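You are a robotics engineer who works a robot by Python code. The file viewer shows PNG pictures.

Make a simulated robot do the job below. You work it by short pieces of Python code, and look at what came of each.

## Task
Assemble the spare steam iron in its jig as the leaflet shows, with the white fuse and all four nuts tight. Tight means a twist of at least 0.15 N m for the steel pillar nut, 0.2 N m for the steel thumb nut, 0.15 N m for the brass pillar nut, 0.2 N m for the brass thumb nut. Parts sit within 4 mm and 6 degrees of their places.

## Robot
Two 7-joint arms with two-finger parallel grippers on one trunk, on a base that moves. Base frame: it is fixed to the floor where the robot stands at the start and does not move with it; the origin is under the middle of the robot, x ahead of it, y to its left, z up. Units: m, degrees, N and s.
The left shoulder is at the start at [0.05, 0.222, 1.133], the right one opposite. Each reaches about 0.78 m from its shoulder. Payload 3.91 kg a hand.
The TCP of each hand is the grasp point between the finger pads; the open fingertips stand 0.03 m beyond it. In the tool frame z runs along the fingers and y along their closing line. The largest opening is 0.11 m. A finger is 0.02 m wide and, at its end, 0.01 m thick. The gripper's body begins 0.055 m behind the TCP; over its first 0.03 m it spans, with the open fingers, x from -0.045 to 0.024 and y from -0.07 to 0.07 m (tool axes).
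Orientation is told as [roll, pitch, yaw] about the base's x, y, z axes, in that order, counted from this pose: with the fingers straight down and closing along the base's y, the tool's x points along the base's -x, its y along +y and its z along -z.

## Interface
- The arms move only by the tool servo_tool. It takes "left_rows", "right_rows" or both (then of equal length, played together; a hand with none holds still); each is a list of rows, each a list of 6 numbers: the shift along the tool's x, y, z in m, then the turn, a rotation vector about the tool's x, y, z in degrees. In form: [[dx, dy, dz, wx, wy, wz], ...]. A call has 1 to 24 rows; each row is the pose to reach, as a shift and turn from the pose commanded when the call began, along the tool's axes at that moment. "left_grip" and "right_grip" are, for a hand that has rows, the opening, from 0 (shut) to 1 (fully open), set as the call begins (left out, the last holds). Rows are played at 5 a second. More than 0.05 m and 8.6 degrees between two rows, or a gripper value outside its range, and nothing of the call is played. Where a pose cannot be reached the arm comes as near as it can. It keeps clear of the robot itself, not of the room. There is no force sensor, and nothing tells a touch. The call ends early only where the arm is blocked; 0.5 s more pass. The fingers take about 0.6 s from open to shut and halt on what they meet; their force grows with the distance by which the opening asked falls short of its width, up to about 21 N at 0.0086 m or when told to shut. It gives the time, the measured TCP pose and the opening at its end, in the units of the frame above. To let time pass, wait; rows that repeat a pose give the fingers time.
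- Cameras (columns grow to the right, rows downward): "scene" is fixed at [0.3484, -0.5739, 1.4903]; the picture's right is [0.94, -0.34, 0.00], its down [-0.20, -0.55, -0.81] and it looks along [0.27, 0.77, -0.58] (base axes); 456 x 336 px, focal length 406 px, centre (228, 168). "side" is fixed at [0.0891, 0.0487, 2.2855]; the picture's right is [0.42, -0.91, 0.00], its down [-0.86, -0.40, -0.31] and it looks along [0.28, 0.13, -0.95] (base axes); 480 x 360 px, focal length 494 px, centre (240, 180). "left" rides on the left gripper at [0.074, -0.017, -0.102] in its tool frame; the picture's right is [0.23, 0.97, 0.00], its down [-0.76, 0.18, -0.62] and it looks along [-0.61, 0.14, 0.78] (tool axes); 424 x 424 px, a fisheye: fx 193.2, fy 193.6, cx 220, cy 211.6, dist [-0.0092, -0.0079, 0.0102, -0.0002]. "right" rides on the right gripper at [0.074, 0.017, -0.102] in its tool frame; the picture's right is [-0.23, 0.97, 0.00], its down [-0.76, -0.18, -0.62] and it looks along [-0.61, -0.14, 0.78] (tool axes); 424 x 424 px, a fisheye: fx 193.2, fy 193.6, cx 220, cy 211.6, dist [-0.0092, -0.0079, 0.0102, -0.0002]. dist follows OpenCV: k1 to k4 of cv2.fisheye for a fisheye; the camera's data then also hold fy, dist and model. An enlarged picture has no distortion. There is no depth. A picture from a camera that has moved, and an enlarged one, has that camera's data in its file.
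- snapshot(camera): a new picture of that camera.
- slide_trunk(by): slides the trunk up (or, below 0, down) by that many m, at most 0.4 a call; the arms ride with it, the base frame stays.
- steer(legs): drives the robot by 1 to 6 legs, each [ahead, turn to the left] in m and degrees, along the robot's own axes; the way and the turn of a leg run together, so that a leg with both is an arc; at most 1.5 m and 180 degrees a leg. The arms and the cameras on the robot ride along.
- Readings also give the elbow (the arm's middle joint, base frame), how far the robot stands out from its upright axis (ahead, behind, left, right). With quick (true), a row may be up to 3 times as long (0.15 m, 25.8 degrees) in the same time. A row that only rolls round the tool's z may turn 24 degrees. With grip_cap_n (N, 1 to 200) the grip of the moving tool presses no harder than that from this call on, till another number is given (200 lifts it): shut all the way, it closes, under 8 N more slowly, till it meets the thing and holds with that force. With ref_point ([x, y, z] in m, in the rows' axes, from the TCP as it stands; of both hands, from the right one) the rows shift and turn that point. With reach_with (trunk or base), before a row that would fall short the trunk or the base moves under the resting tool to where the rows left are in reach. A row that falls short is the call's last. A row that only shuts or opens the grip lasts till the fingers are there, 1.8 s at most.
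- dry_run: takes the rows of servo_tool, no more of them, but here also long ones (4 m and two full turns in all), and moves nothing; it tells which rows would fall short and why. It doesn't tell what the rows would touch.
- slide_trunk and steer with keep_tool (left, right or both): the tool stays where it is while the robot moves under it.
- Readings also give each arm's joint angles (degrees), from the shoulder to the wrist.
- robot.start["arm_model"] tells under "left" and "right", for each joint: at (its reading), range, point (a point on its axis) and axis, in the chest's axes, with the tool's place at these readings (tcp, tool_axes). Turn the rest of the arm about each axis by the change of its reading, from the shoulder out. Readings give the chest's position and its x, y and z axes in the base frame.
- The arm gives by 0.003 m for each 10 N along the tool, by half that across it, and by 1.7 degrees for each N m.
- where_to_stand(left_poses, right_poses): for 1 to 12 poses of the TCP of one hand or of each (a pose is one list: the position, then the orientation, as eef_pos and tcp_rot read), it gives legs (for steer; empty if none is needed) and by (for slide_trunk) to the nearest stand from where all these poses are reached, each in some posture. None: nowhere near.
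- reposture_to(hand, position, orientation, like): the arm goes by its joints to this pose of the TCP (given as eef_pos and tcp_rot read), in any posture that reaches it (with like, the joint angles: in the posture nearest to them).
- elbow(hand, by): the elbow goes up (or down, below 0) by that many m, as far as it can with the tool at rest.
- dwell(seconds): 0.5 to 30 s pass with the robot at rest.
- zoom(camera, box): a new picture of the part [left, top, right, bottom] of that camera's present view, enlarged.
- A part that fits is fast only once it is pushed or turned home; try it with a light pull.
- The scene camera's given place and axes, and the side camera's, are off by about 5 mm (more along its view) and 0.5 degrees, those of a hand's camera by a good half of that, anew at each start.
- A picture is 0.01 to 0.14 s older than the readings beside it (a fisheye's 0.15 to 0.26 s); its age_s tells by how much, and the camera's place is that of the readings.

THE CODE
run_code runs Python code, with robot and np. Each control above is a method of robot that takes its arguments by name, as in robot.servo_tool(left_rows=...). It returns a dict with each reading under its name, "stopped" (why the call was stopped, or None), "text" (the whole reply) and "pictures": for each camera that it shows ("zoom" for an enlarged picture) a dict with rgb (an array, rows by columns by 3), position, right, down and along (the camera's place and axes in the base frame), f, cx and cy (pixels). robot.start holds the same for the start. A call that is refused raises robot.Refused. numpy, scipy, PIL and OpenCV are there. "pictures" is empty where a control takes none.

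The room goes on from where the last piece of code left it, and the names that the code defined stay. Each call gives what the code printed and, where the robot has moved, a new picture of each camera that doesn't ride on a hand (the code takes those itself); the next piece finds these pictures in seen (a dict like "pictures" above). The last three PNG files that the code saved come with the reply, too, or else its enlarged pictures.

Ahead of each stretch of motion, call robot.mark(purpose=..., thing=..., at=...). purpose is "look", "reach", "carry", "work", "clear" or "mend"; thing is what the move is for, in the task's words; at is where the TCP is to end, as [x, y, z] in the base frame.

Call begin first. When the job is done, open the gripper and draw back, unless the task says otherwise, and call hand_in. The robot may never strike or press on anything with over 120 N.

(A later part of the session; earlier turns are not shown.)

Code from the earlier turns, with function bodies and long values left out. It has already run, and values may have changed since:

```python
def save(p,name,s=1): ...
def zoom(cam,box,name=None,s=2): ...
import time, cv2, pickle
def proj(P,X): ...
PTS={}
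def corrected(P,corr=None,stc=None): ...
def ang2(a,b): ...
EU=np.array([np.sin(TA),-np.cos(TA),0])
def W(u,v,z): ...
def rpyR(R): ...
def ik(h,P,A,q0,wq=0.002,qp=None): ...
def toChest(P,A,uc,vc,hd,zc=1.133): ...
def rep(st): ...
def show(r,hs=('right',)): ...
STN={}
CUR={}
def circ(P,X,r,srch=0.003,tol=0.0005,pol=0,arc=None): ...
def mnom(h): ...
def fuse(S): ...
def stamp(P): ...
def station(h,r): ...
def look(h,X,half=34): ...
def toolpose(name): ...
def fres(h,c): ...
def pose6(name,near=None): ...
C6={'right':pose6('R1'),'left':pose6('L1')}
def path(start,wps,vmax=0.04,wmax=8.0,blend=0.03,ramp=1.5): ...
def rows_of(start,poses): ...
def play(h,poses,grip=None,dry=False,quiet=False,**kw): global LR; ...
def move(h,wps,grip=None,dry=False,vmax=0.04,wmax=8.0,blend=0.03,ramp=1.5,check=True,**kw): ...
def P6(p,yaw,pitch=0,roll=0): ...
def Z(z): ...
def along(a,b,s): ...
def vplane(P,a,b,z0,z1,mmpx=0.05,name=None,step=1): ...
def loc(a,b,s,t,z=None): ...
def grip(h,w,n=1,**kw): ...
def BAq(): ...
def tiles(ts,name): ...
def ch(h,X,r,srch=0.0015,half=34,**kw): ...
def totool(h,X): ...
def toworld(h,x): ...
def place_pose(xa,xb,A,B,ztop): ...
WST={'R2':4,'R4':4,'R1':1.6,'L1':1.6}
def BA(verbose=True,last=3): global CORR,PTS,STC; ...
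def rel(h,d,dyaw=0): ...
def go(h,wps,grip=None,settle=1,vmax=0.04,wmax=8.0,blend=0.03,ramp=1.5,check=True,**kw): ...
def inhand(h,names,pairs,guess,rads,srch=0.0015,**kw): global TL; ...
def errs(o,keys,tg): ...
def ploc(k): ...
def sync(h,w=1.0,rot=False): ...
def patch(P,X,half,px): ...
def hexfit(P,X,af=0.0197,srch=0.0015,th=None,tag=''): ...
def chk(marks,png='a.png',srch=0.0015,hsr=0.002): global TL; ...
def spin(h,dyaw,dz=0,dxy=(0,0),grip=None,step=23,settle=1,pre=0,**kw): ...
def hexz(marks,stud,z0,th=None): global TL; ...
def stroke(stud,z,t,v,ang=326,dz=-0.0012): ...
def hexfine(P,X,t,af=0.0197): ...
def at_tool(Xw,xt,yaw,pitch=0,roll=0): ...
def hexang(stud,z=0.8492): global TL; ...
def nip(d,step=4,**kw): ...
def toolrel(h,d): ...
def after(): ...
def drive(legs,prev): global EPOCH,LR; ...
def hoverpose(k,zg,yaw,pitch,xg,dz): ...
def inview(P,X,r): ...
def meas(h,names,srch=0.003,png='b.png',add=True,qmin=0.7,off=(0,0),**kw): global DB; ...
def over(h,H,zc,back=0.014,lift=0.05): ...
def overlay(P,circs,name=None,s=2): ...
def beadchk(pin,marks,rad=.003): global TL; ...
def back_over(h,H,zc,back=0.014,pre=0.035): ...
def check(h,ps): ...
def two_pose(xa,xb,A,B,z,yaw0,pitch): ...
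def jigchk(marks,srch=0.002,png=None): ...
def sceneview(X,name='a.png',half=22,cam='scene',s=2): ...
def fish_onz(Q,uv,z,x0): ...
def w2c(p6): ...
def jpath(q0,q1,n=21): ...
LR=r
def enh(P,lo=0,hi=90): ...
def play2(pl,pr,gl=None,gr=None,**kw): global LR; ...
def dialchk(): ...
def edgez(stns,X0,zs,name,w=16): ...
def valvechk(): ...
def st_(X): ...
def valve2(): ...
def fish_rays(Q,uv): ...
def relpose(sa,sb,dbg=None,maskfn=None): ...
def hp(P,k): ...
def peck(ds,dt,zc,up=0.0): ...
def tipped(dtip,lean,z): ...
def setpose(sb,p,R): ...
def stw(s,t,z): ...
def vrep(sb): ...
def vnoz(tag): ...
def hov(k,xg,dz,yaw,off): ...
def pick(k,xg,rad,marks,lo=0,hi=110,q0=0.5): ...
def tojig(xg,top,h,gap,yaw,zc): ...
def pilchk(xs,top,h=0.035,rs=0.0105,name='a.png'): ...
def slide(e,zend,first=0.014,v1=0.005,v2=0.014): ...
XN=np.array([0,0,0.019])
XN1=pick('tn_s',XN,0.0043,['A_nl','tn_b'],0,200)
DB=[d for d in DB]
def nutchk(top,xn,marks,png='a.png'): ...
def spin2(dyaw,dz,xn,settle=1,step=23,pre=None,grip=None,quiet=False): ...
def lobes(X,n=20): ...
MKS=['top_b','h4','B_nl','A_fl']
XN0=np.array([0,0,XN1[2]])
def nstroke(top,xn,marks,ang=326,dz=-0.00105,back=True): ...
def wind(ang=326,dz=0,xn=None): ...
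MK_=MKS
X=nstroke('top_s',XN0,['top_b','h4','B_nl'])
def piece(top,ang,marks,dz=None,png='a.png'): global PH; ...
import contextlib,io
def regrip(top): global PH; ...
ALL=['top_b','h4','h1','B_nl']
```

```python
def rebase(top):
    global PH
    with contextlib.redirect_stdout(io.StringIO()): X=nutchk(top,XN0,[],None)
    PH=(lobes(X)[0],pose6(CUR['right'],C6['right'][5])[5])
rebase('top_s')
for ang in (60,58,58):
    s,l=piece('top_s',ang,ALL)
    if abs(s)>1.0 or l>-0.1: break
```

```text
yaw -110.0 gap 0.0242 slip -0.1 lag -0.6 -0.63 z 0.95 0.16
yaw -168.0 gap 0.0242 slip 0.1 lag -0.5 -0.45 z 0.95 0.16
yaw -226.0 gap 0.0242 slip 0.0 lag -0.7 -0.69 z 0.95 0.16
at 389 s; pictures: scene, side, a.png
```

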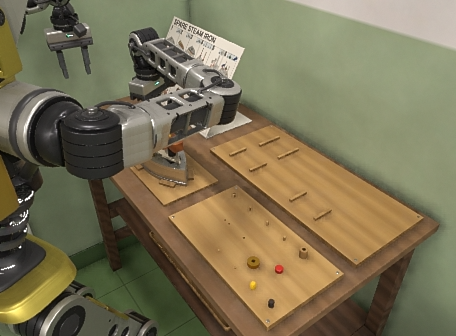

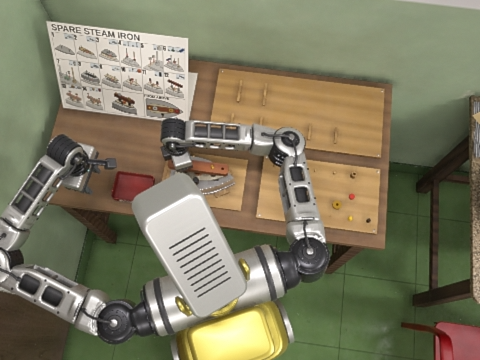

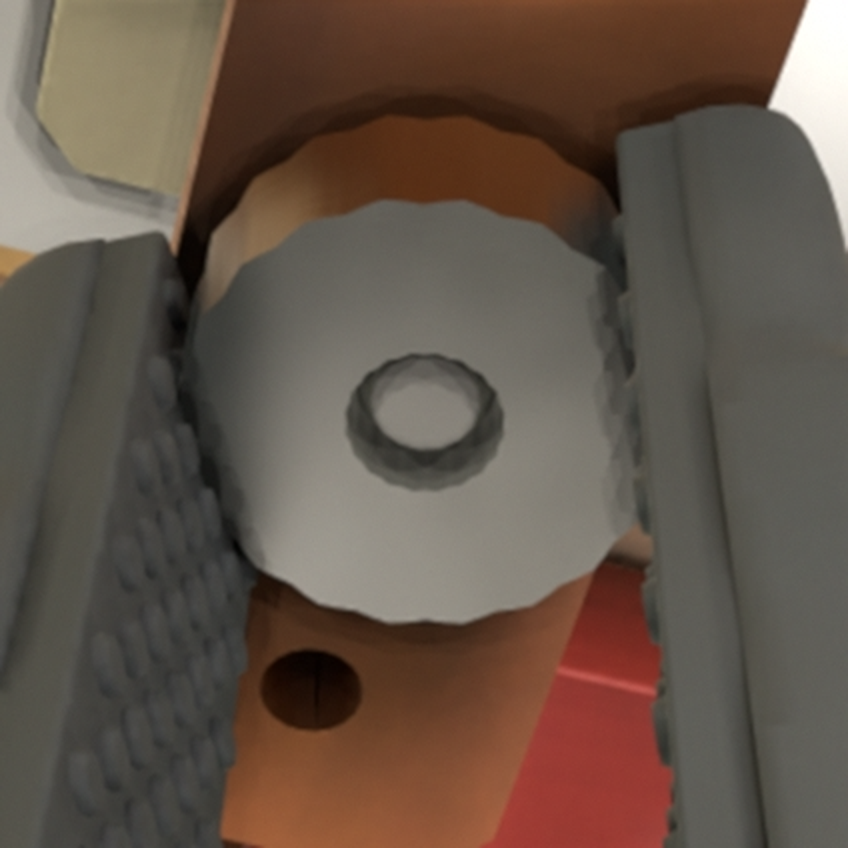

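```python
MK_=['top_b','B_nl','A_fl']; ALL=['top_b','B_nl']
DB=[d for d in DB if d[1] not in('h4','h1') or d[0]['st']!=CUR['right']]
wind(dz=-0.0003); grip('right',0,1,quiet=True); station('right',LR); WST[CUR['right']]=3; meas('right',MK_,0.003,png=None); BAq(); rebase('top_s'); print(LR['right_finger_gap'])
for ang in (40,40,50,50,50):
    s,l=piece('top_s',ang,ALL,dz=0)
    if abs(s)>1.5 or l>0.15: break
```

```text
top_b d [ 1.02 -0.27] r 2.99 q 0.97 
B_nl d [0.63 0.65] r 3.3 q 0.92 
A_fl d [1.68 0.76] r 3.29 q 1.0 
top_b d [ 0.77 -0.23] r 3.0 q 0.92 
B_nl d [0.96 0.19] r 3.36 q 0.9 
A_fl d [ 0.96 -0.15] r 3.31 q 1.0 
0.0252
yaw 60.0 gap 0.0243 slip -6.8 lag -0.5 -0.37 z 0.9495 0.19
at 395 s; pictures: scene, side, a.png
```

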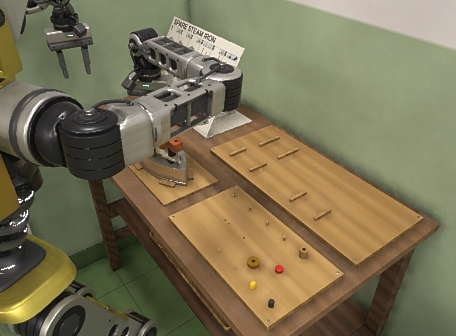

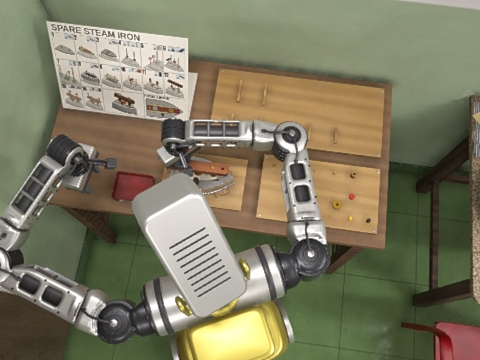

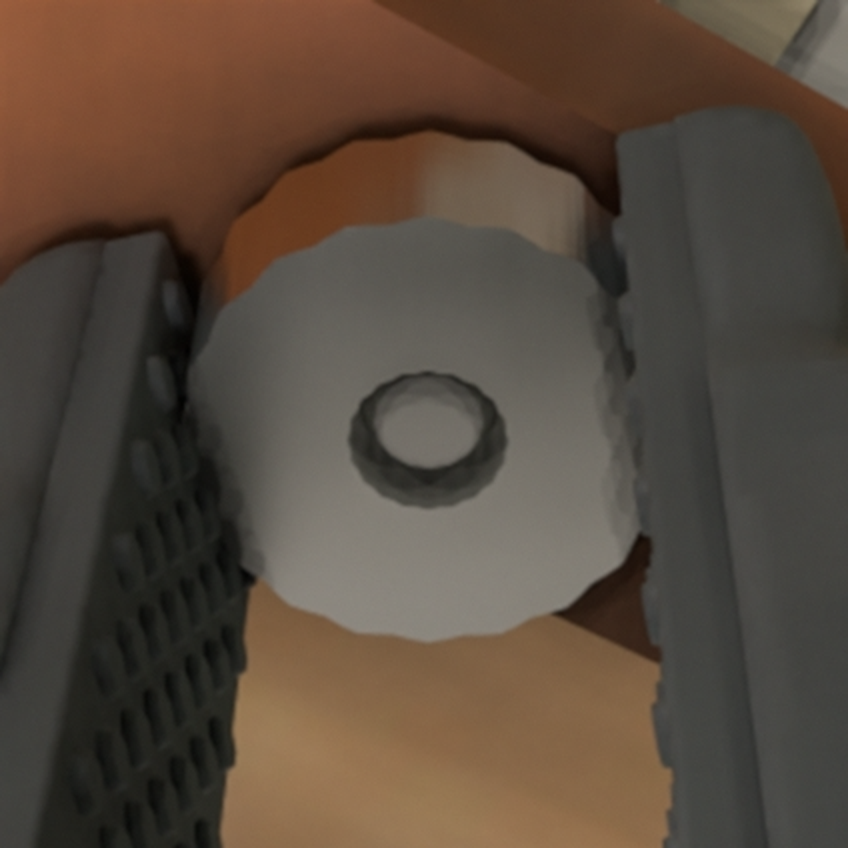

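```python
sceneview(PTS['top_s']-Z(0.005),'a.png',14); sceneview(PTS['top_s']-Z(0.005),'b.png',14,cam='side')
print(C6['right'],LR['right_eef_pos'])
for s_ in list(STN)[-14:]:
    S=STN[s_]; v=pose6(s_); print(s_,np.round(v[2],4),np.round(S['pos'][2],4),np.round(S['cmd'][0][2],4),np.round(v[5],1),round((rpyR(S['R'])[2]-rpyR(S['cmd'][1])[2]+180)%360-180,2),S['gap'])
```

```text
[ 0.4738438   0.40777002  0.96754686  0.          0.         60.        ] [0.4765, 0.4101, 0.9687]
R111 0.9731 0.9725 0.9727 99.5 -0.6 0.0258
R112 0.9721 0.9716 0.97 133.3 -0.6 0.0258
R113 0.972 0.9727 0.9715 99.8 -0.3 0.036
R114 0.9716 0.9708 0.9705 133.4 -0.6 0.0256
R115 0.9708 0.9706 0.9702 99.6 -0.4 0.0354
R116 0.9702 0.97 0.9691 133.3 -0.7 0.0243
R117 0.9699 0.9697 0.9689 99.8 -0.3 0.0364
R118 0.9692 0.9693 0.9684 -50.6 -0.7 0.0242
R119 0.9696 0.9694 0.9682 -110.6 -0.6 0.0242
R120 0.9696 0.9692 0.968 -168.4 -0.5 0.0242
R121 0.9697 0.969 0.9678 133.3 -0.7 0.0242
R122 0.9689 0.9693 0.9675 99.7 -0.2 0.0362
R123 0.9685 0.9691 0.9675 99.4 -0.7 0.0252
R124 0.9691 0.9687 0.9675 59.6 -0.5 0.0243
at 395 s; pictures: a.png, b.png
```

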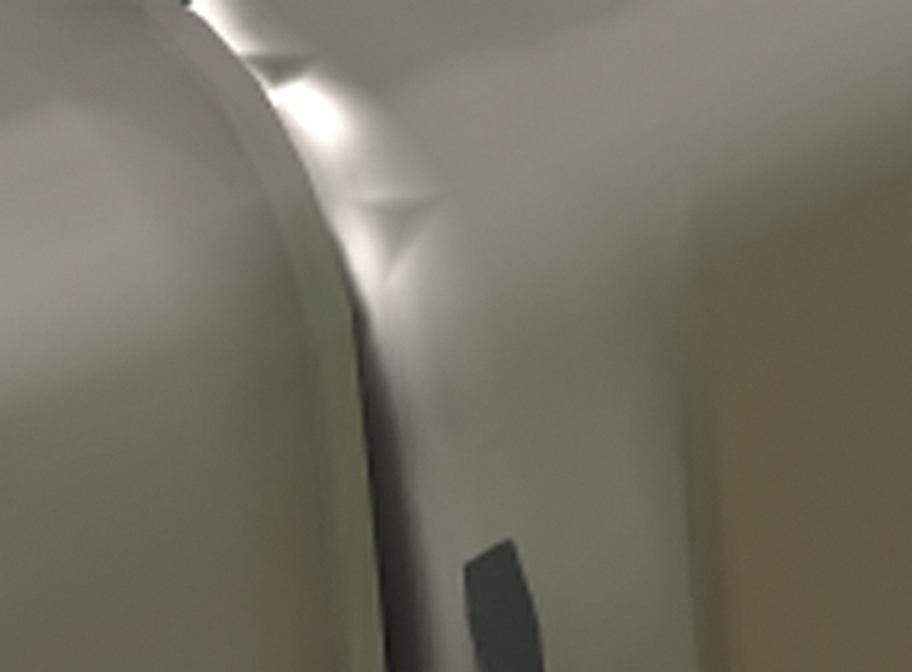

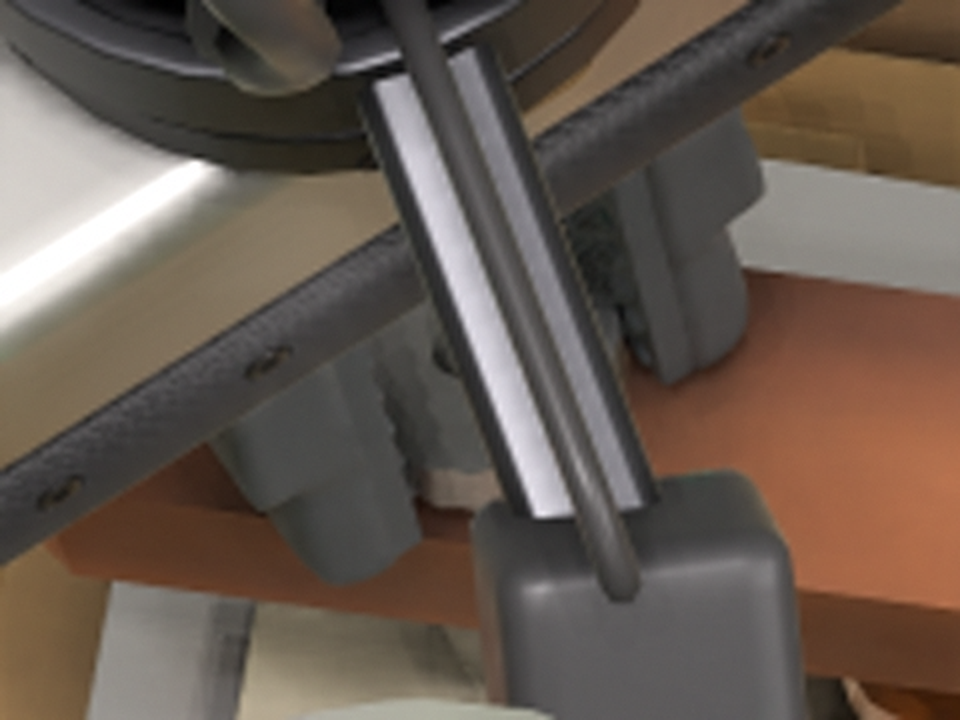

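```python
P=sceneview(PTS['tn_b']-Z(0.006),None,12)
overlay(P,[(PTS['tn_b'],0.0135,(0,255,0)),(PTS['tn_b']-Z(0.010),0.0135,(255,0,0)),(np.r_[PTS['tn_b'][:2],0.8133],0.0135,(0,255,255))],'a.png',2)
zoom('side',[64,86,88,104],'b.png',2)
```

```text
at 395 s; pictures: a.png, b.png
```

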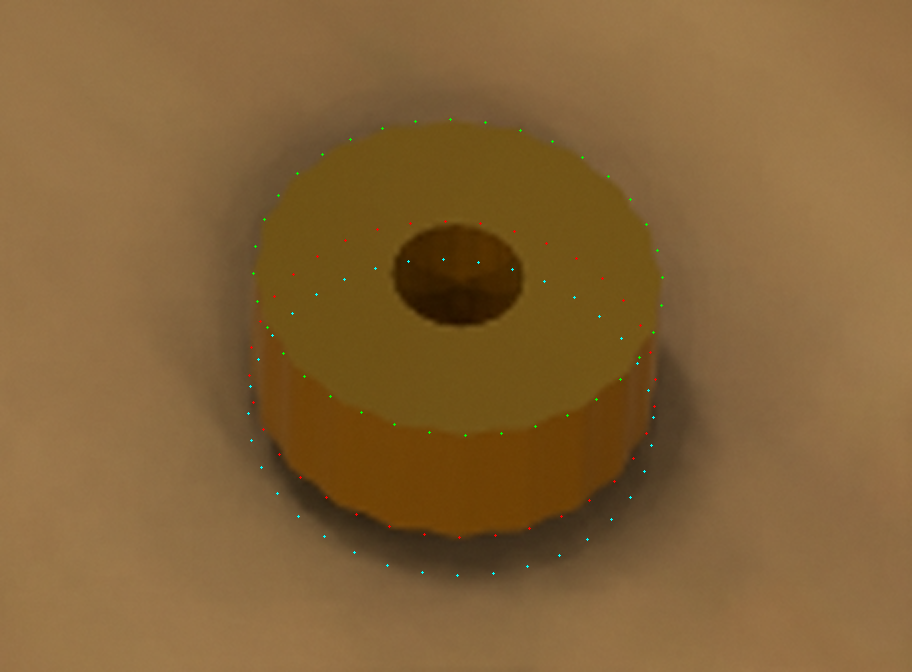

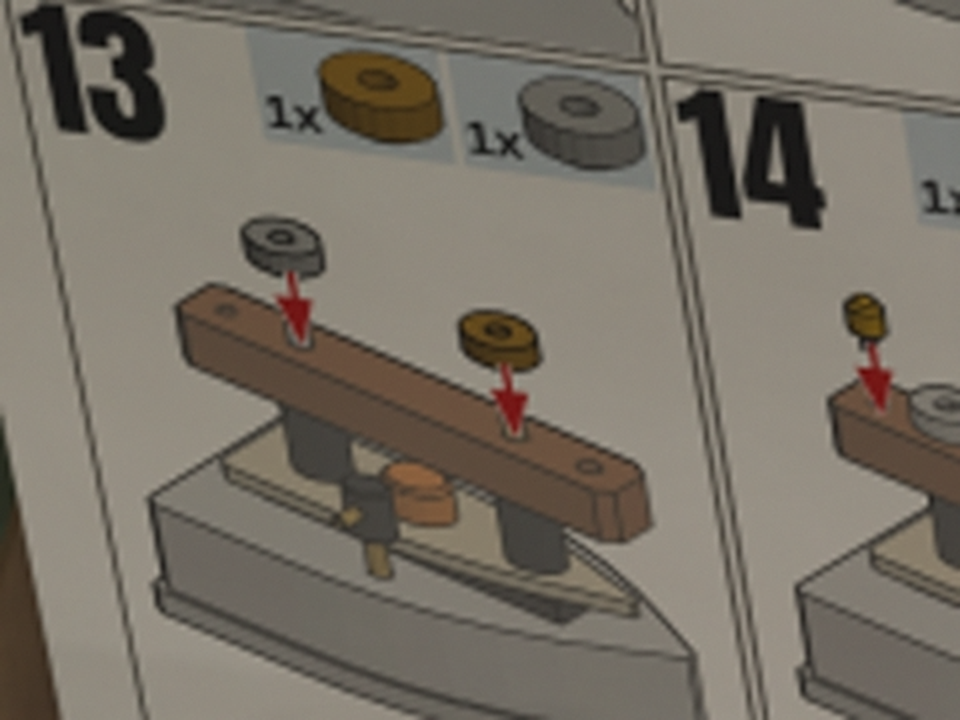

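```python
rebase('top_s')
for ang in (45,45,45,50,50,50):
    s,l=piece('top_s',ang,ALL,dz=-0.0001)
    if abs(s)>1.5 or l>0.1: break
```

```text
yaw 15.0 gap 0.0243 slip -0.6 lag -0.4 -0.31 z 0.9492 0.17
yaw -30.0 gap 0.0243 slip -2.1 lag -0.3 -0.25 z 0.9487 0.16
at 398 s; pictures: scene, side, a.png
```

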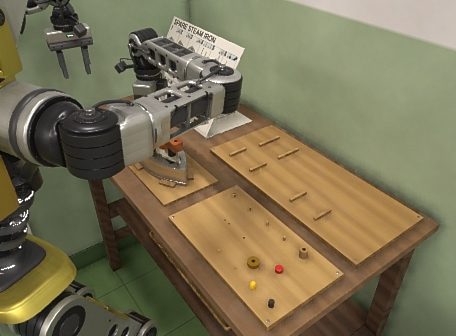

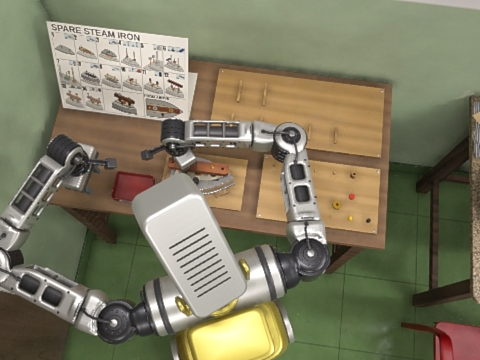

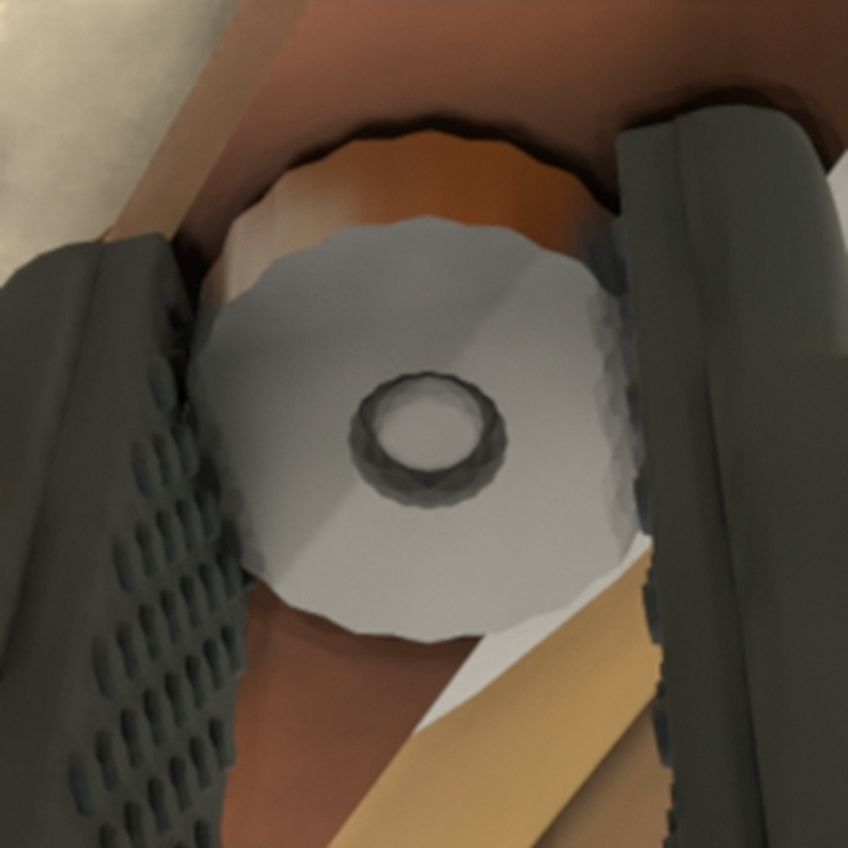

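```python
for ang in (30,30,30,30,30,30):
    s,l=piece('top_s',ang,ALL,dz=-0.00005)
    if abs(s)>3.5 or l>0.05 or LR['right_finger_gap']>0.0247: break
```

```text
yaw -60.0 gap 0.0243 slip -0.2 lag -0.4 -0.42 z 0.9482 0.16
yaw -90.0 gap 0.0243 slip 0.5 lag -0.2 -0.19 z 0.9482 0.18
yaw -120.0 gap 0.0244 slip 1.0 lag 0.0 0.14 z 0.9482 0.2
yaw -150.0 gap 0.0257 slip 8.6 lag -0.3 -0.25 z 0.9485 0.23
at 401 s; pictures: scene, side, a.png
```

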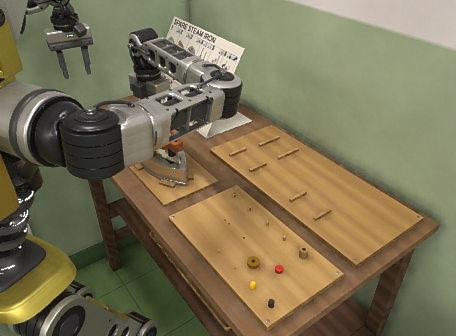

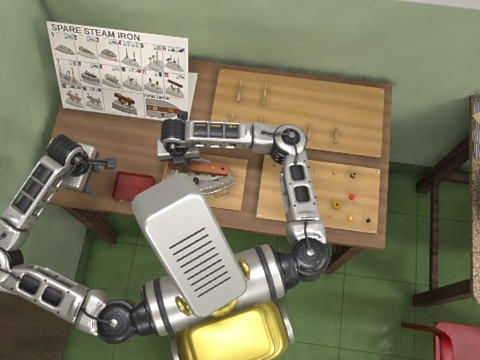

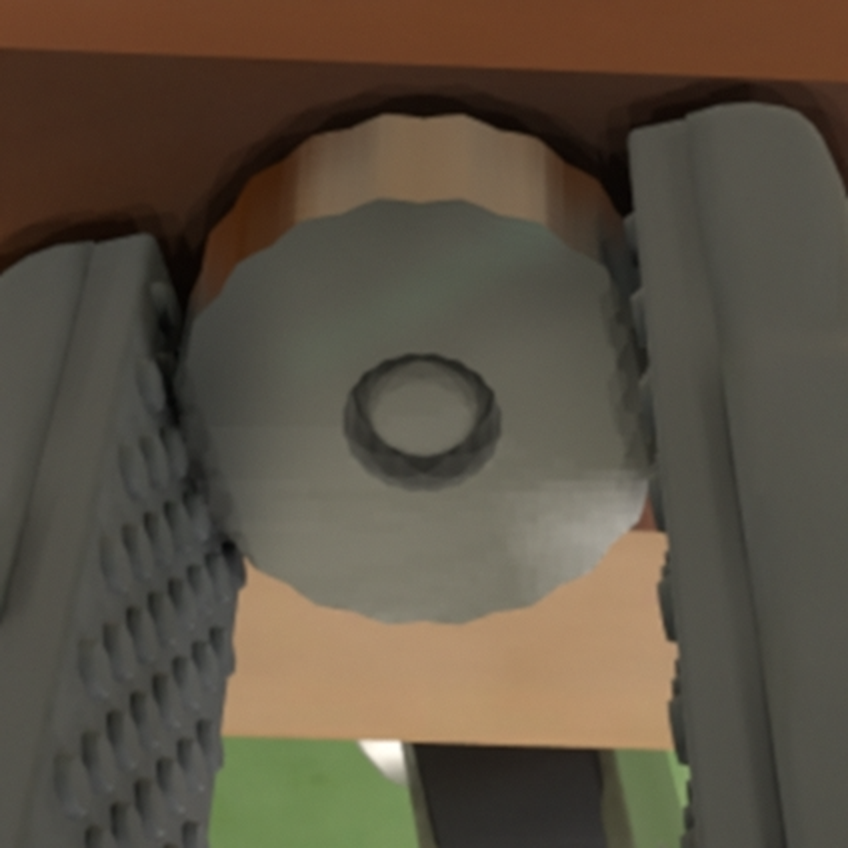

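```python
robot.mark(purpose='clear',thing='steel thumb nut',at=[float(x) for x in rel('right',Z(0.04))[:3]])
Hs=hov('tn_b',XN,0.022,-25,np.array([-0.0012,0.0,0.0003]))
a=C6['right'].copy(); a[2]=1.005; b=P6(W(-0.06,0.565,1.005),-105); c=Hs.copy(); c[2]=0.93; c[:3]-=EU*0.015; c[5]=-32
ps=path(C6['right'],[a,b,c,Hs],blend=[0.012,0.04,0.04]); check('right',ps)
r=grip('right',0.042,1,quiet=True)
robot.mark(purpose='reach',thing='brass thumb nut',at=[float(x) for x in Hs[:3]-Z(0.022)])
r=go('right',[a,b,c,Hs],settle=2,blend=[0.012,0.04,0.04]); WST[CUR['right']]=3
v=jigchk(['tn_b','A_nl','A_nr','A_fl'],0.004,png='a.png'); print((totool('right',PTS['tn_b'])*1000).round(2))
sceneview(stw(0,0,0.92),'b.png',24); sceneview(stw(0,0,0.92),'c.png',30,cam='side')
```

```text
t 406.1 stopped None base [0.14, 0.1149, 42.7] chest [0.1398, 0.1136, 1.1557]
  right [0.5868, -0.0498, 0.8687] [0.2, 0.1, -25.3] gap 0.0417 q [65.3, 110.3, -94.5, 130.9, -102.3, 63.3, -88.8]
tn_b d [0.39 0.55] r 4.31 q 1.0 
A_nl out of view
A_nr d [0.23 0.13] r 3.1 q 0.94 
A_fl out of view
pose [  0.5871  -0.051    0.8679   0.3025   0.0934 -25.2529] true-cmd [-1.64  0.55  0.13  0.3   0.09 -0.25]
[-0.69 -0.52 40.82]
at 406 s; pictures: scene, side, a.png, b.png, c.png
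```

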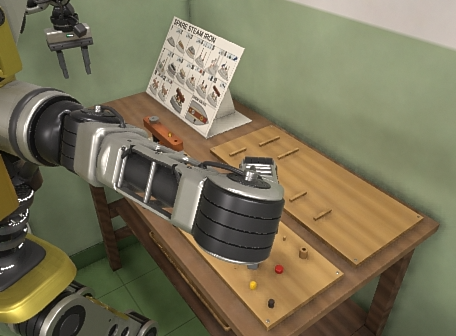

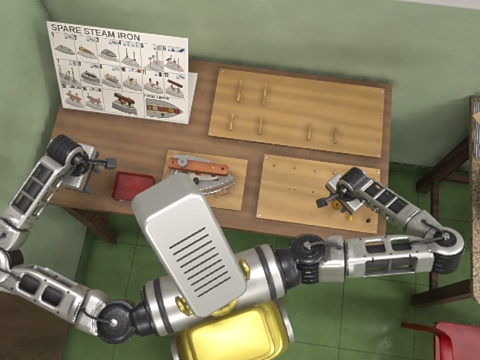

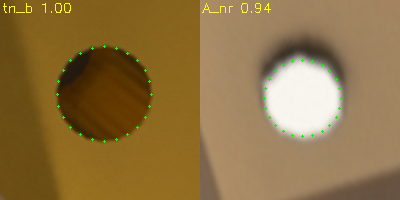

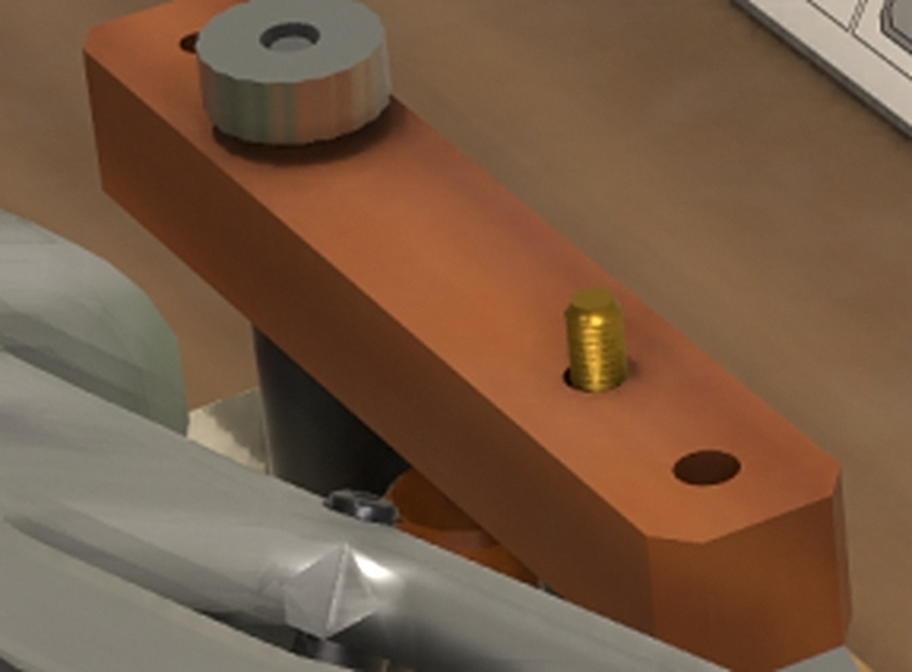

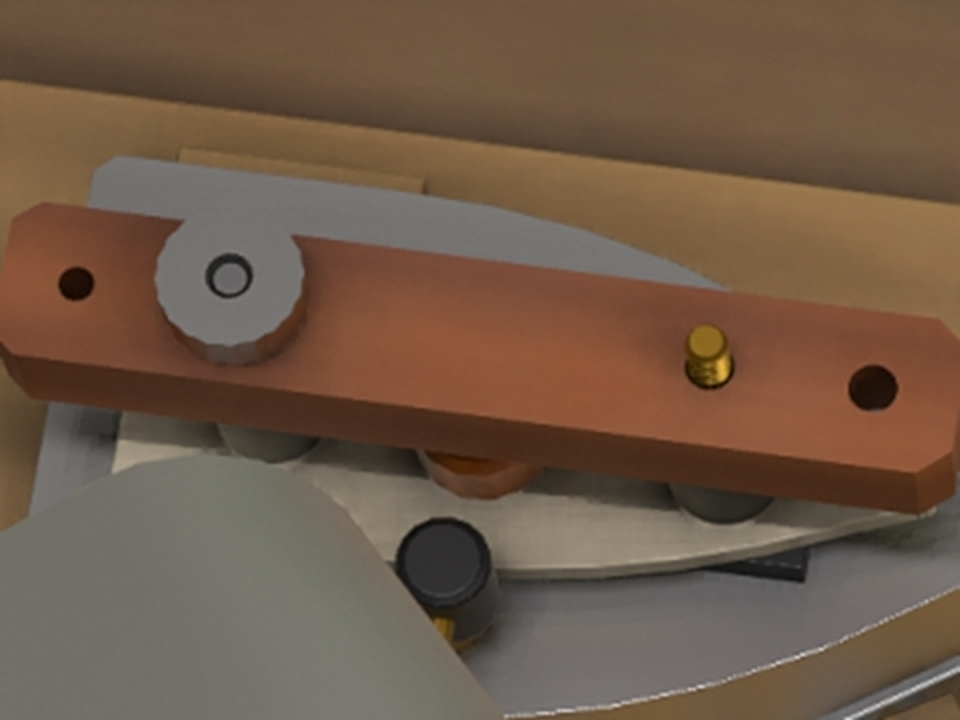

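```python
DB=[d for d in DB if d[1] not in('h1','h4')]
XN2=pick('tn_b',XN,0.0043,['A_nr'],0,200)
assert np.abs(XN2-XN).max()<0.003 and 0.023<LR['right_finger_gap']<0.031
offJ=np.array([0.0024,0.0016,0.0006]); Y0=101
H=at_tool(np.r_[PTS['top_b'][:2],0.9468+0.005+0.014],XN2,Y0); H[:3]-=offJ
a=rel('right',Z(0.05)); b=P6(W(0.0,0.56,0.99),55); c=H.copy(); c[2]=1.002
robot.mark(purpose='carry',thing='brass thumb nut',at=[float(H[0]),float(H[1]),0.973])
r=go('right',[a,b,c,H],settle=2,blend=[0.03,0.06,0.01]); WST[CUR['right']]=3
save(STN[CUR['right']]['B'],'b.png',2)
v=jigchk(['B_nl','A_fl','A_nl','h4'],0.003,png='c.png')
print('nut-pillar',((toworld('right',XN2+[0,0,0.014])-PTS['top_b'])*1000).round(2))
Pz=sceneview(PTS['top_b'],None,12); overlay(Pz,[(PTS['top_b'],0.003,(255,0,0)),(toworld('right',XN2+[0,0,0.010]),0.0135,(0,255,0))],'a.png',2)
```

```text
t 408.0 stopped None base [0.14, 0.1149, 42.7] chest [0.1398, 0.1136, 1.1557]
  right [0.5864, -0.0518, 0.8462] [0.4, 0.2, -25.5] gap 0.0253 q [63.5, 107.9, -97.2, 129.0, -105.2, 59.6, -87.2]
A_nr d [-0.38  0.14] r 3.08 q 0.96 
in hand [ 0.16  0.03 19.59] 4.31 1.0
t 412.3 stopped None base [0.14, 0.1149, 42.7] chest [0.1392, 0.1143, 1.1488]
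  right [0.5017, 0.3263, 0.9856] [-0.2, -0.4, 100.5] gap 0.0252 q [84.6, 31.1, -78.6, 106.2, -92.4, 99.3, -163.3]
B_nl d [-0.69  0.51] r 3.32 q 0.88 
A_fl d [-0.85  0.53] r 3.24 q 1.0 
A_nl d [-0.23  0.39] r 2.99 q 1.0 
h4 d [-0.88 -0.07] r 4.51 q 1.0 
pose [  0.5022   0.3259   0.9861  -0.2946  -0.3999 100.6126] true-cmd [ 2.42  1.16  1.31 -0.29 -0.4  -0.39]
nut-pillar [ 0.15 -0.18  5.76]
at 412 s; pictures: scene, side, b.png, c.png, a.png
```

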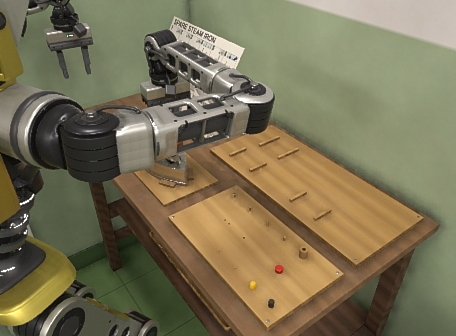

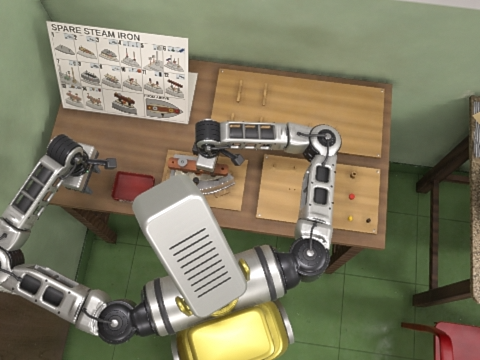

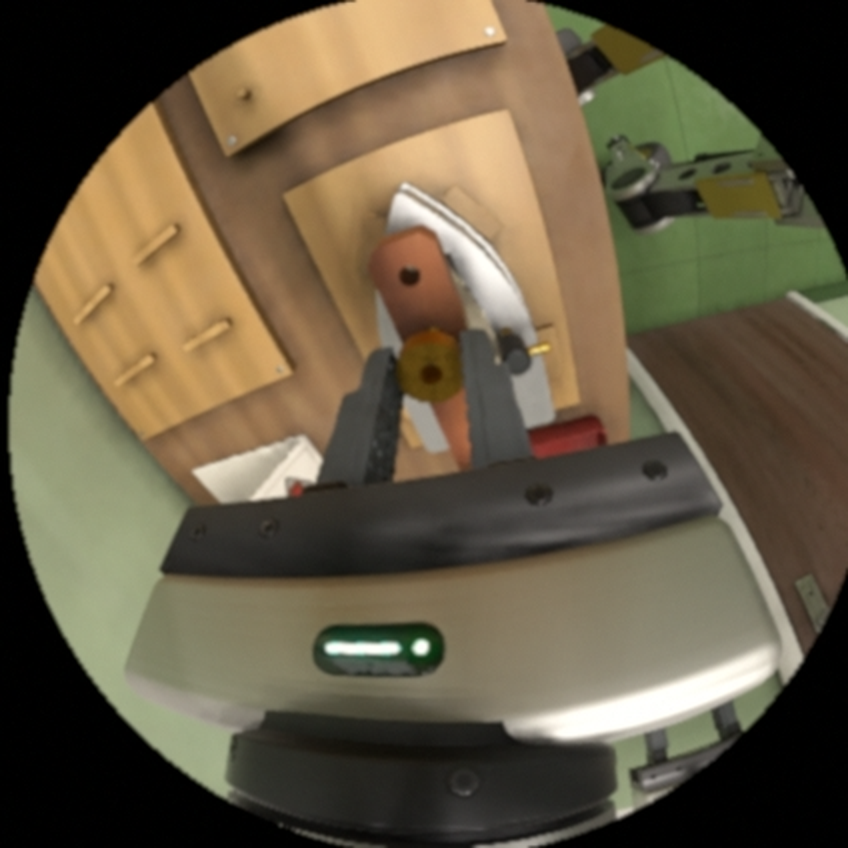

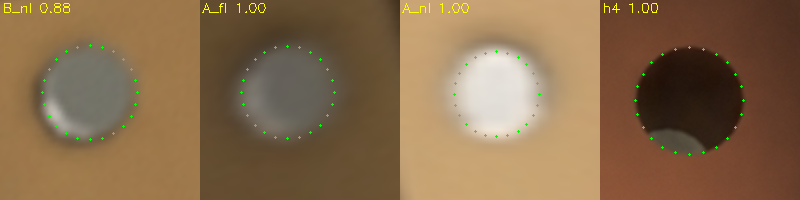

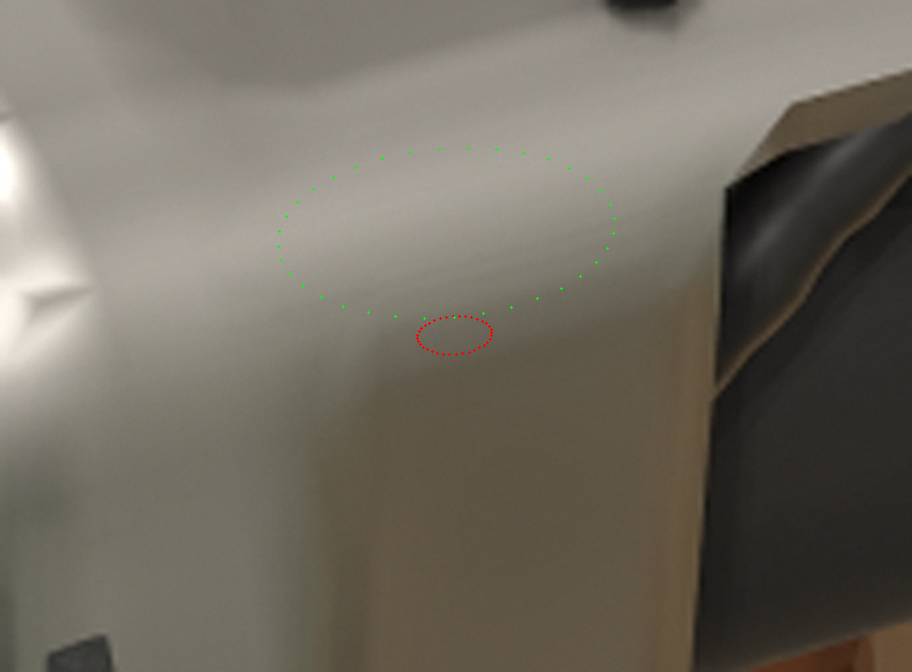

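```python
e=toworld('right',XN2+[0,0,0.014])-PTS['top_b']; d=np.r_[-e[:2],0]; z0=LR['right_eef_pos'][2]
r=go('right',[rel('right',d+Z(-0.002)),rel('right',d+Z(-0.0132))],settle=0,vmax=0.004,blend=0.001)
print('sank',z0-r['right_eef_pos'][2])
MK_=['B_nl','A_fl','A_nl','h4']; ALL=['B_nl','h4','A_nl']; XN0=np.array([0,0,XN2[2]])
if z0-r['right_eef_pos'][2]>0.0105:
    robot.mark(purpose='work',thing='brass thumb nut',at=[float(x) for x in np.r_[C6['right'][:2],0.968]])
    r=spin2(-326,-0.0011,XN2,settle=2,pre=-0.0012)
else: station('right',r)
X=nutchk('top_b',XN2,ALL)
```

```text
t 413.5 stopped None base [0.14, 0.1149, 42.7] chest [0.1392, 0.1141, 1.1488]
  right [0.5022, 0.3264, 0.9731] [0.1, 0.1, 100.5] gap 0.0252 q [83.4, 31.0, -79.5, 105.9, -93.5, 98.4, -163.6]
sank 0.012500000000000067
t 417.4 stopped None base [0.14, 0.1149, 42.7] chest [0.139, 0.1141, 1.1491]
  right [0.5007, 0.3267, 0.9725] [-0.1, -0.1, 134.2] gap 0.0245 q [78.6, 30.2, -74.0, 106.0, -96.9, 102.3, 162.5]
B_nl d [-0.84  0.21] r 3.17 q 1.0 
h4 d [-1.14  0.17] r 4.54 q 0.99 
A_nl d [-1.11  0.24] r 3.16 q 1.0 
true-cmd [ 1.9   1.75  2.62 -0.11 -0.15 -0.8 ] in hand [ 8.100e-01 -1.000e-02  1.958e+01] 4.3 1.0 nut [ 4.3600e+01 -8.0000e-02  9.5232e+02] pillar [4.3600e+01 1.0000e-01 9.4675e+02]
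at 417 s; pictures: scene, side, a.png
```

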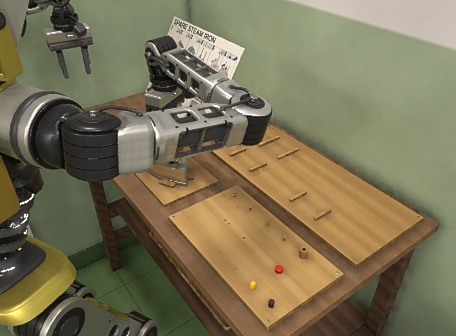

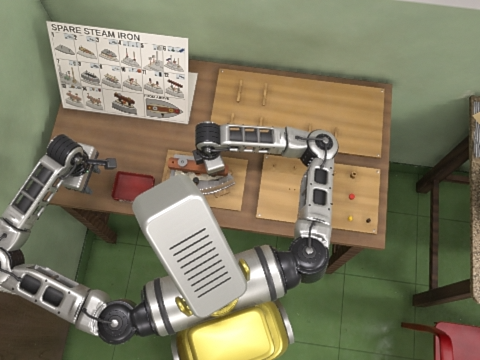

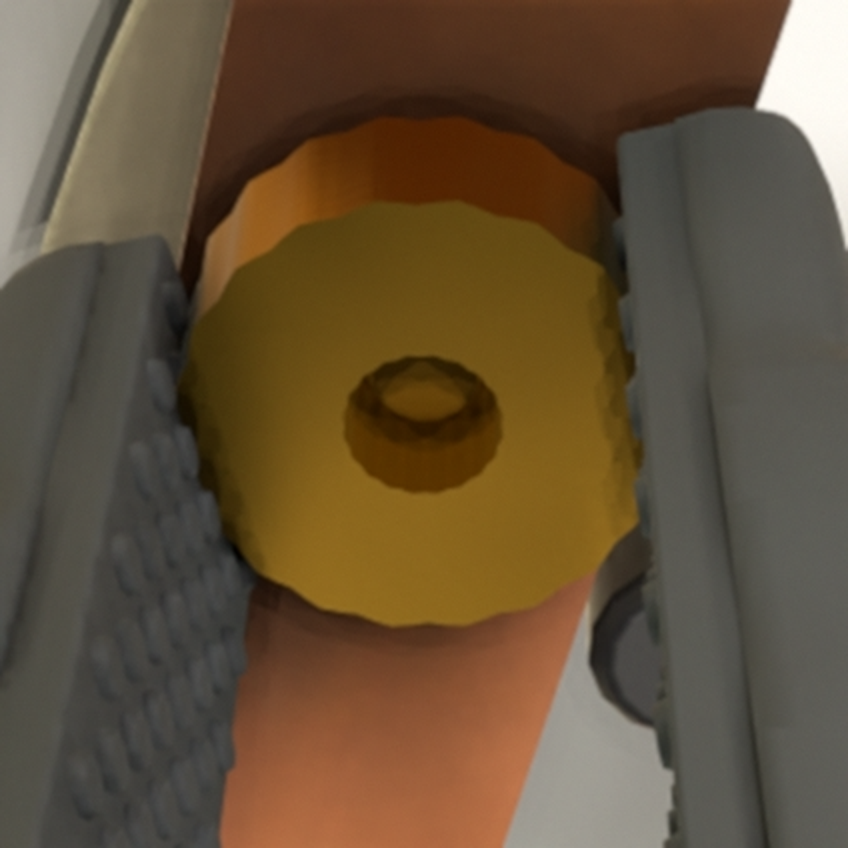

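```python
for i in range(3):
    grip('right',0.036,1,quiet=True); spin2(326,0.0016 if i==0 else -0.0001,XN0,settle=0,quiet=True)
    grip('right',0,1,quiet=True); r=spin2(-326,-0.00105,XN0,settle=0,quiet=True); station('right',r)
    lag=(r['right_tcp_rot'][2]-C6['right'][5]+180)%360-180; print('gap',r['right_finger_gap'],'lag',round(lag,2),'z',r['right_eef_pos'][2],round(C6['right'][2],4))
    save(look('right',toworld('right',XN0),30),'abc'[i]+'.png',1)
    if lag>-0.3: break
```

```text
gap 0.0243 lag -0.5 z 0.9713 0.9698
gap 0.0243 lag -0.7 z 0.9698 0.9687
gap 0.0244 lag -0.6 z 0.9697 0.9675
at 444 s; pictures: scene, side, a.png, b.png, c.png
```

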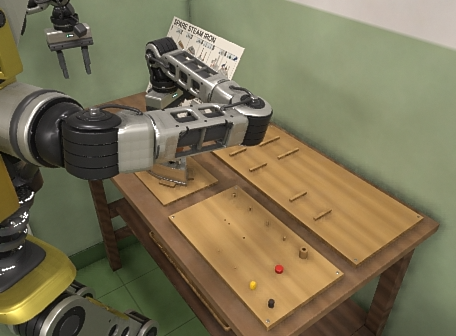

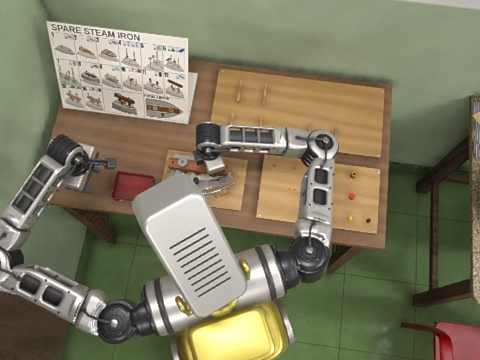

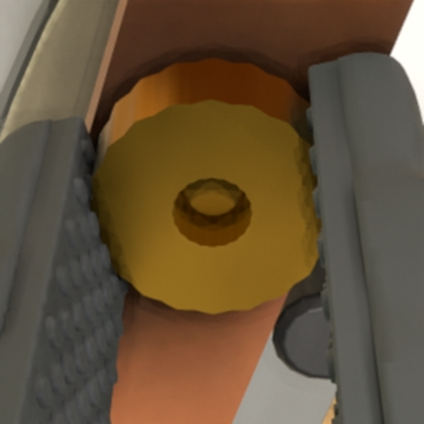

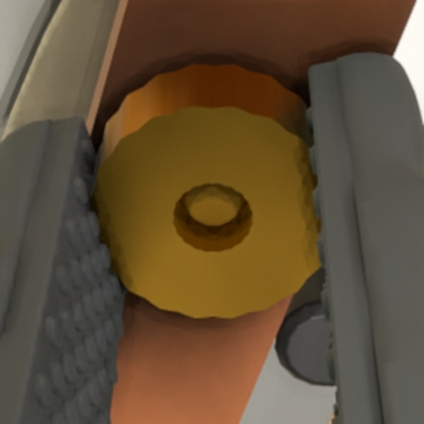

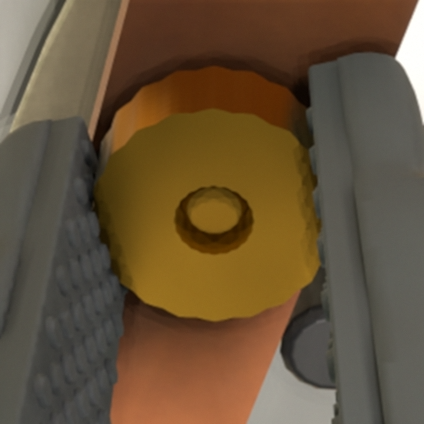

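```python
grip('right',0.036,1,quiet=True); spin2(326,0,XN0,settle=0,quiet=True); grip('right',0,1,quiet=True)
r=spin2(-110,-0.0003,XN0,settle=1,quiet=True); WST[CUR['right']]=3; meas('right',ALL,0.003,png=None); BAq(); rebase('top_b')
print('gap',r['right_finger_gap'],'lag',(r['right_tcp_rot'][2]-C6['right'][5]+180)%360-180)
if r['right_finger_gap']<0.0248:
  for ang in (40,30,30,30,30,28,28):
    s,l=piece('top_b',ang,['B_nl','h4'],dz=-0.00005)
    if abs(s)>3.5 or l>0.05 or LR['right_finger_gap']>0.0248: break
```

```text
B_nl d [ 1.17 -2.26] r 3.24 q 0.47 NO
h4 d [1.35 2.09] r 4.48 q 0.39 NO
A_nl d [-2.79  2.94] r 3.35 q 0.53 NO
gap 0.024 lag -0.5
yaw -49.0 gap 0.024 slip -0.4 lag -0.4 -0.24 z 0.9489 0.16
yaw -79.0 gap 0.024 slip -0.4 lag -0.6 -0.48 z 0.9485 0.16
yaw -109.0 gap 0.024 slip 0.1 lag -0.4 -0.22 z 0.9486 0.15
yaw -139.0 gap 0.0241 slip 0.0 lag -0.5 -0.49 z 0.9484 0.16
yaw -169.0 gap 0.0245 slip 0.8 lag 0.4 0.41 z 0.9479 0.17
at 455 s; pictures: scene, side, a.png
```

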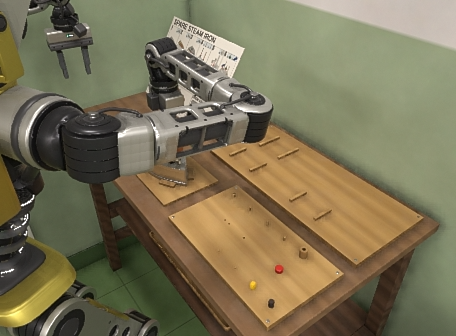

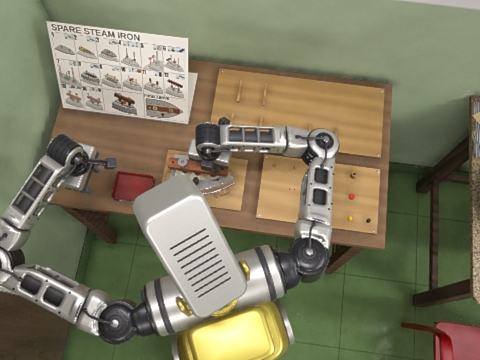

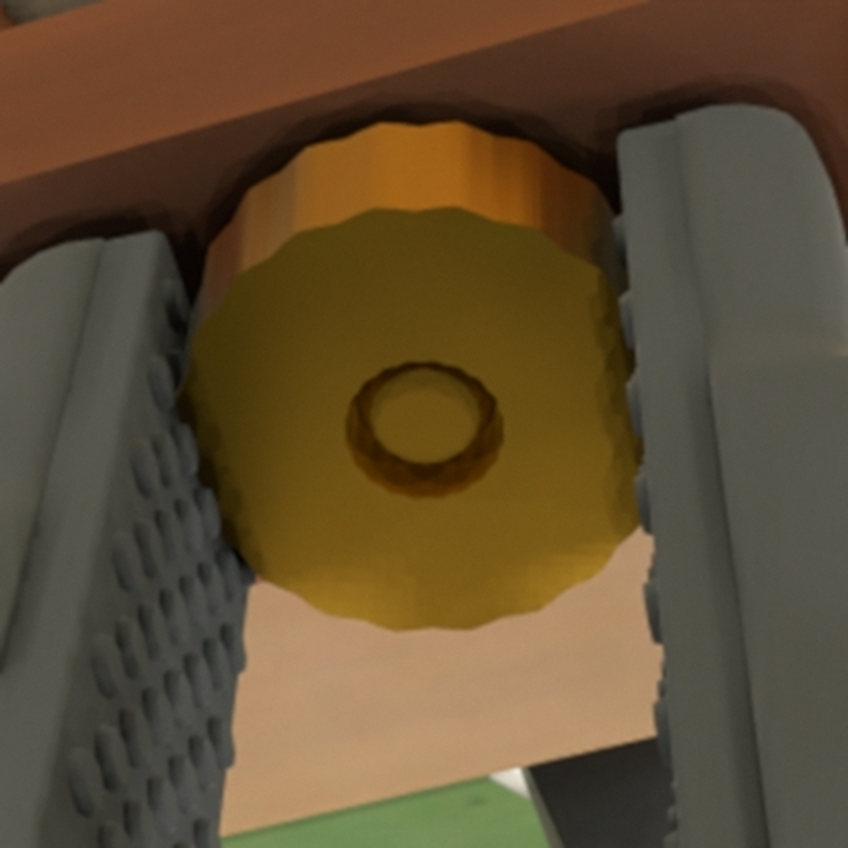

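```python
robot.mark(purpose='clear',thing='brass thumb nut',at=[float(x) for x in rel('right',Z(0.02))[:3]])
grip('right',0.036,1,quiet=True)
T=C6['right'].copy(); T[:2]=[0.47385,0.40777]; T[2]+=0.0005
a=rel('right',Z(0.024)); b=T.copy(); b[2]+=0.024
robot.mark(purpose='work',thing='steel thumb nut',at=[float(x) for x in T[:3]])
r=go('right',[a,b,T],settle=0,vmax=0.025,blend=0.008,quiet=True)
r=grip('right',0,1,quiet=True); station('right',r); WST[CUR['right']]=3; rebase('top_s')
print('gap',r['right_finger_gap'],'lag',(r['right_tcp_rot'][2]-C6['right'][5]+180)%360-180,PH,r['right_eef_pos'])
s,l=piece('top_s',4,['top_b'],dz=0)
```

```text
gap 0.0256 lag -0.5 (np.float64(9.868052629954239), np.float64(-169.455968270633)) [0.4755, 0.4101, 0.9686]
yaw -173.0 gap 0.0253 slip 3.3 lag -0.7 -0.6 z 0.9486 0.17
at 460 s; pictures: scene, side, a.png
```

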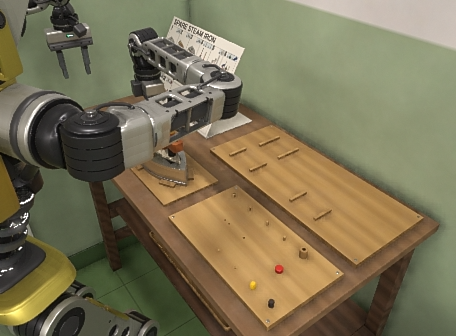

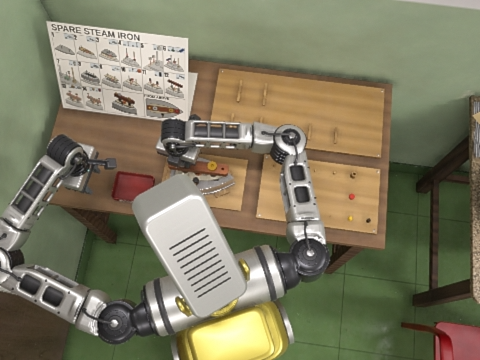

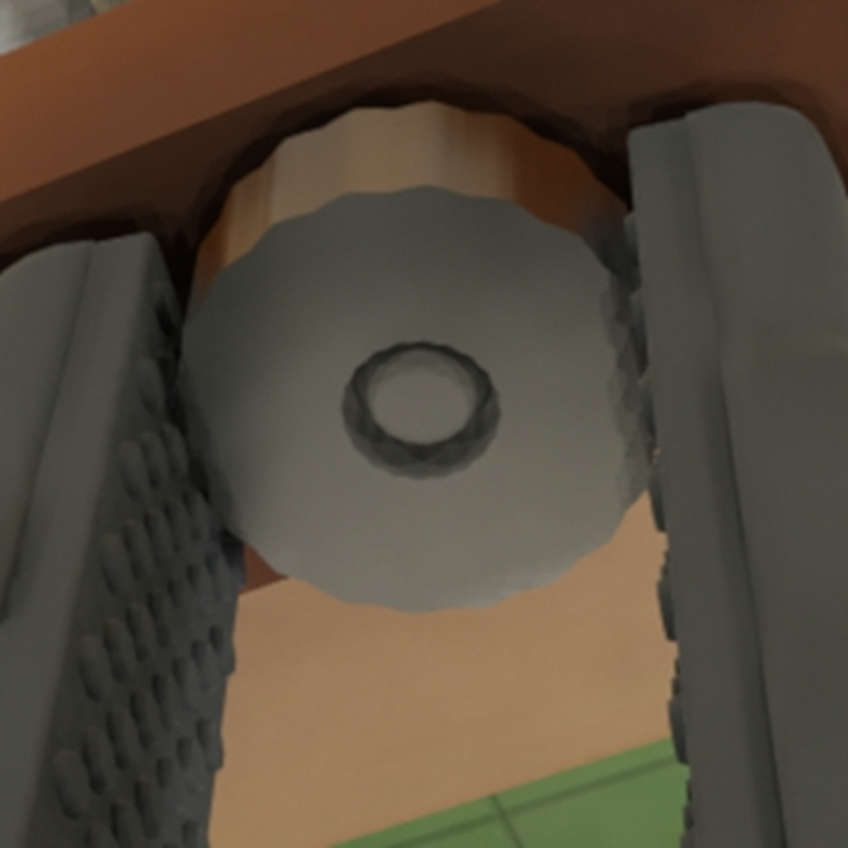

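```python
s,l=piece('top_s',19,['top_b'],dz=0)
X=nutchk('top_s',XN0,[],None); print(lobes(X),PH)
```

```text
yaw -192.0 gap 0.0252 slip 1.8 lag 0.1 0.1 z 0.949 0.16
true-cmd [ 1.53  2.43  1.07 -0.48 -0.04  0.1 ] in hand [ 1.12  0.02 19.58] 4.26 0.99 nut [-4.4150e+01  3.0000e-01  9.4897e+02] pillar [-4.3440e+01  1.8000e-01  9.4674e+02]
(np.float64(7.21327346144763), [[7.06, 0.16], [7.43, 0.12]]) (np.float64(9.868052629954239), np.float64(-169.455968270633))
at 460 s; pictures: scene, side, a.png
```

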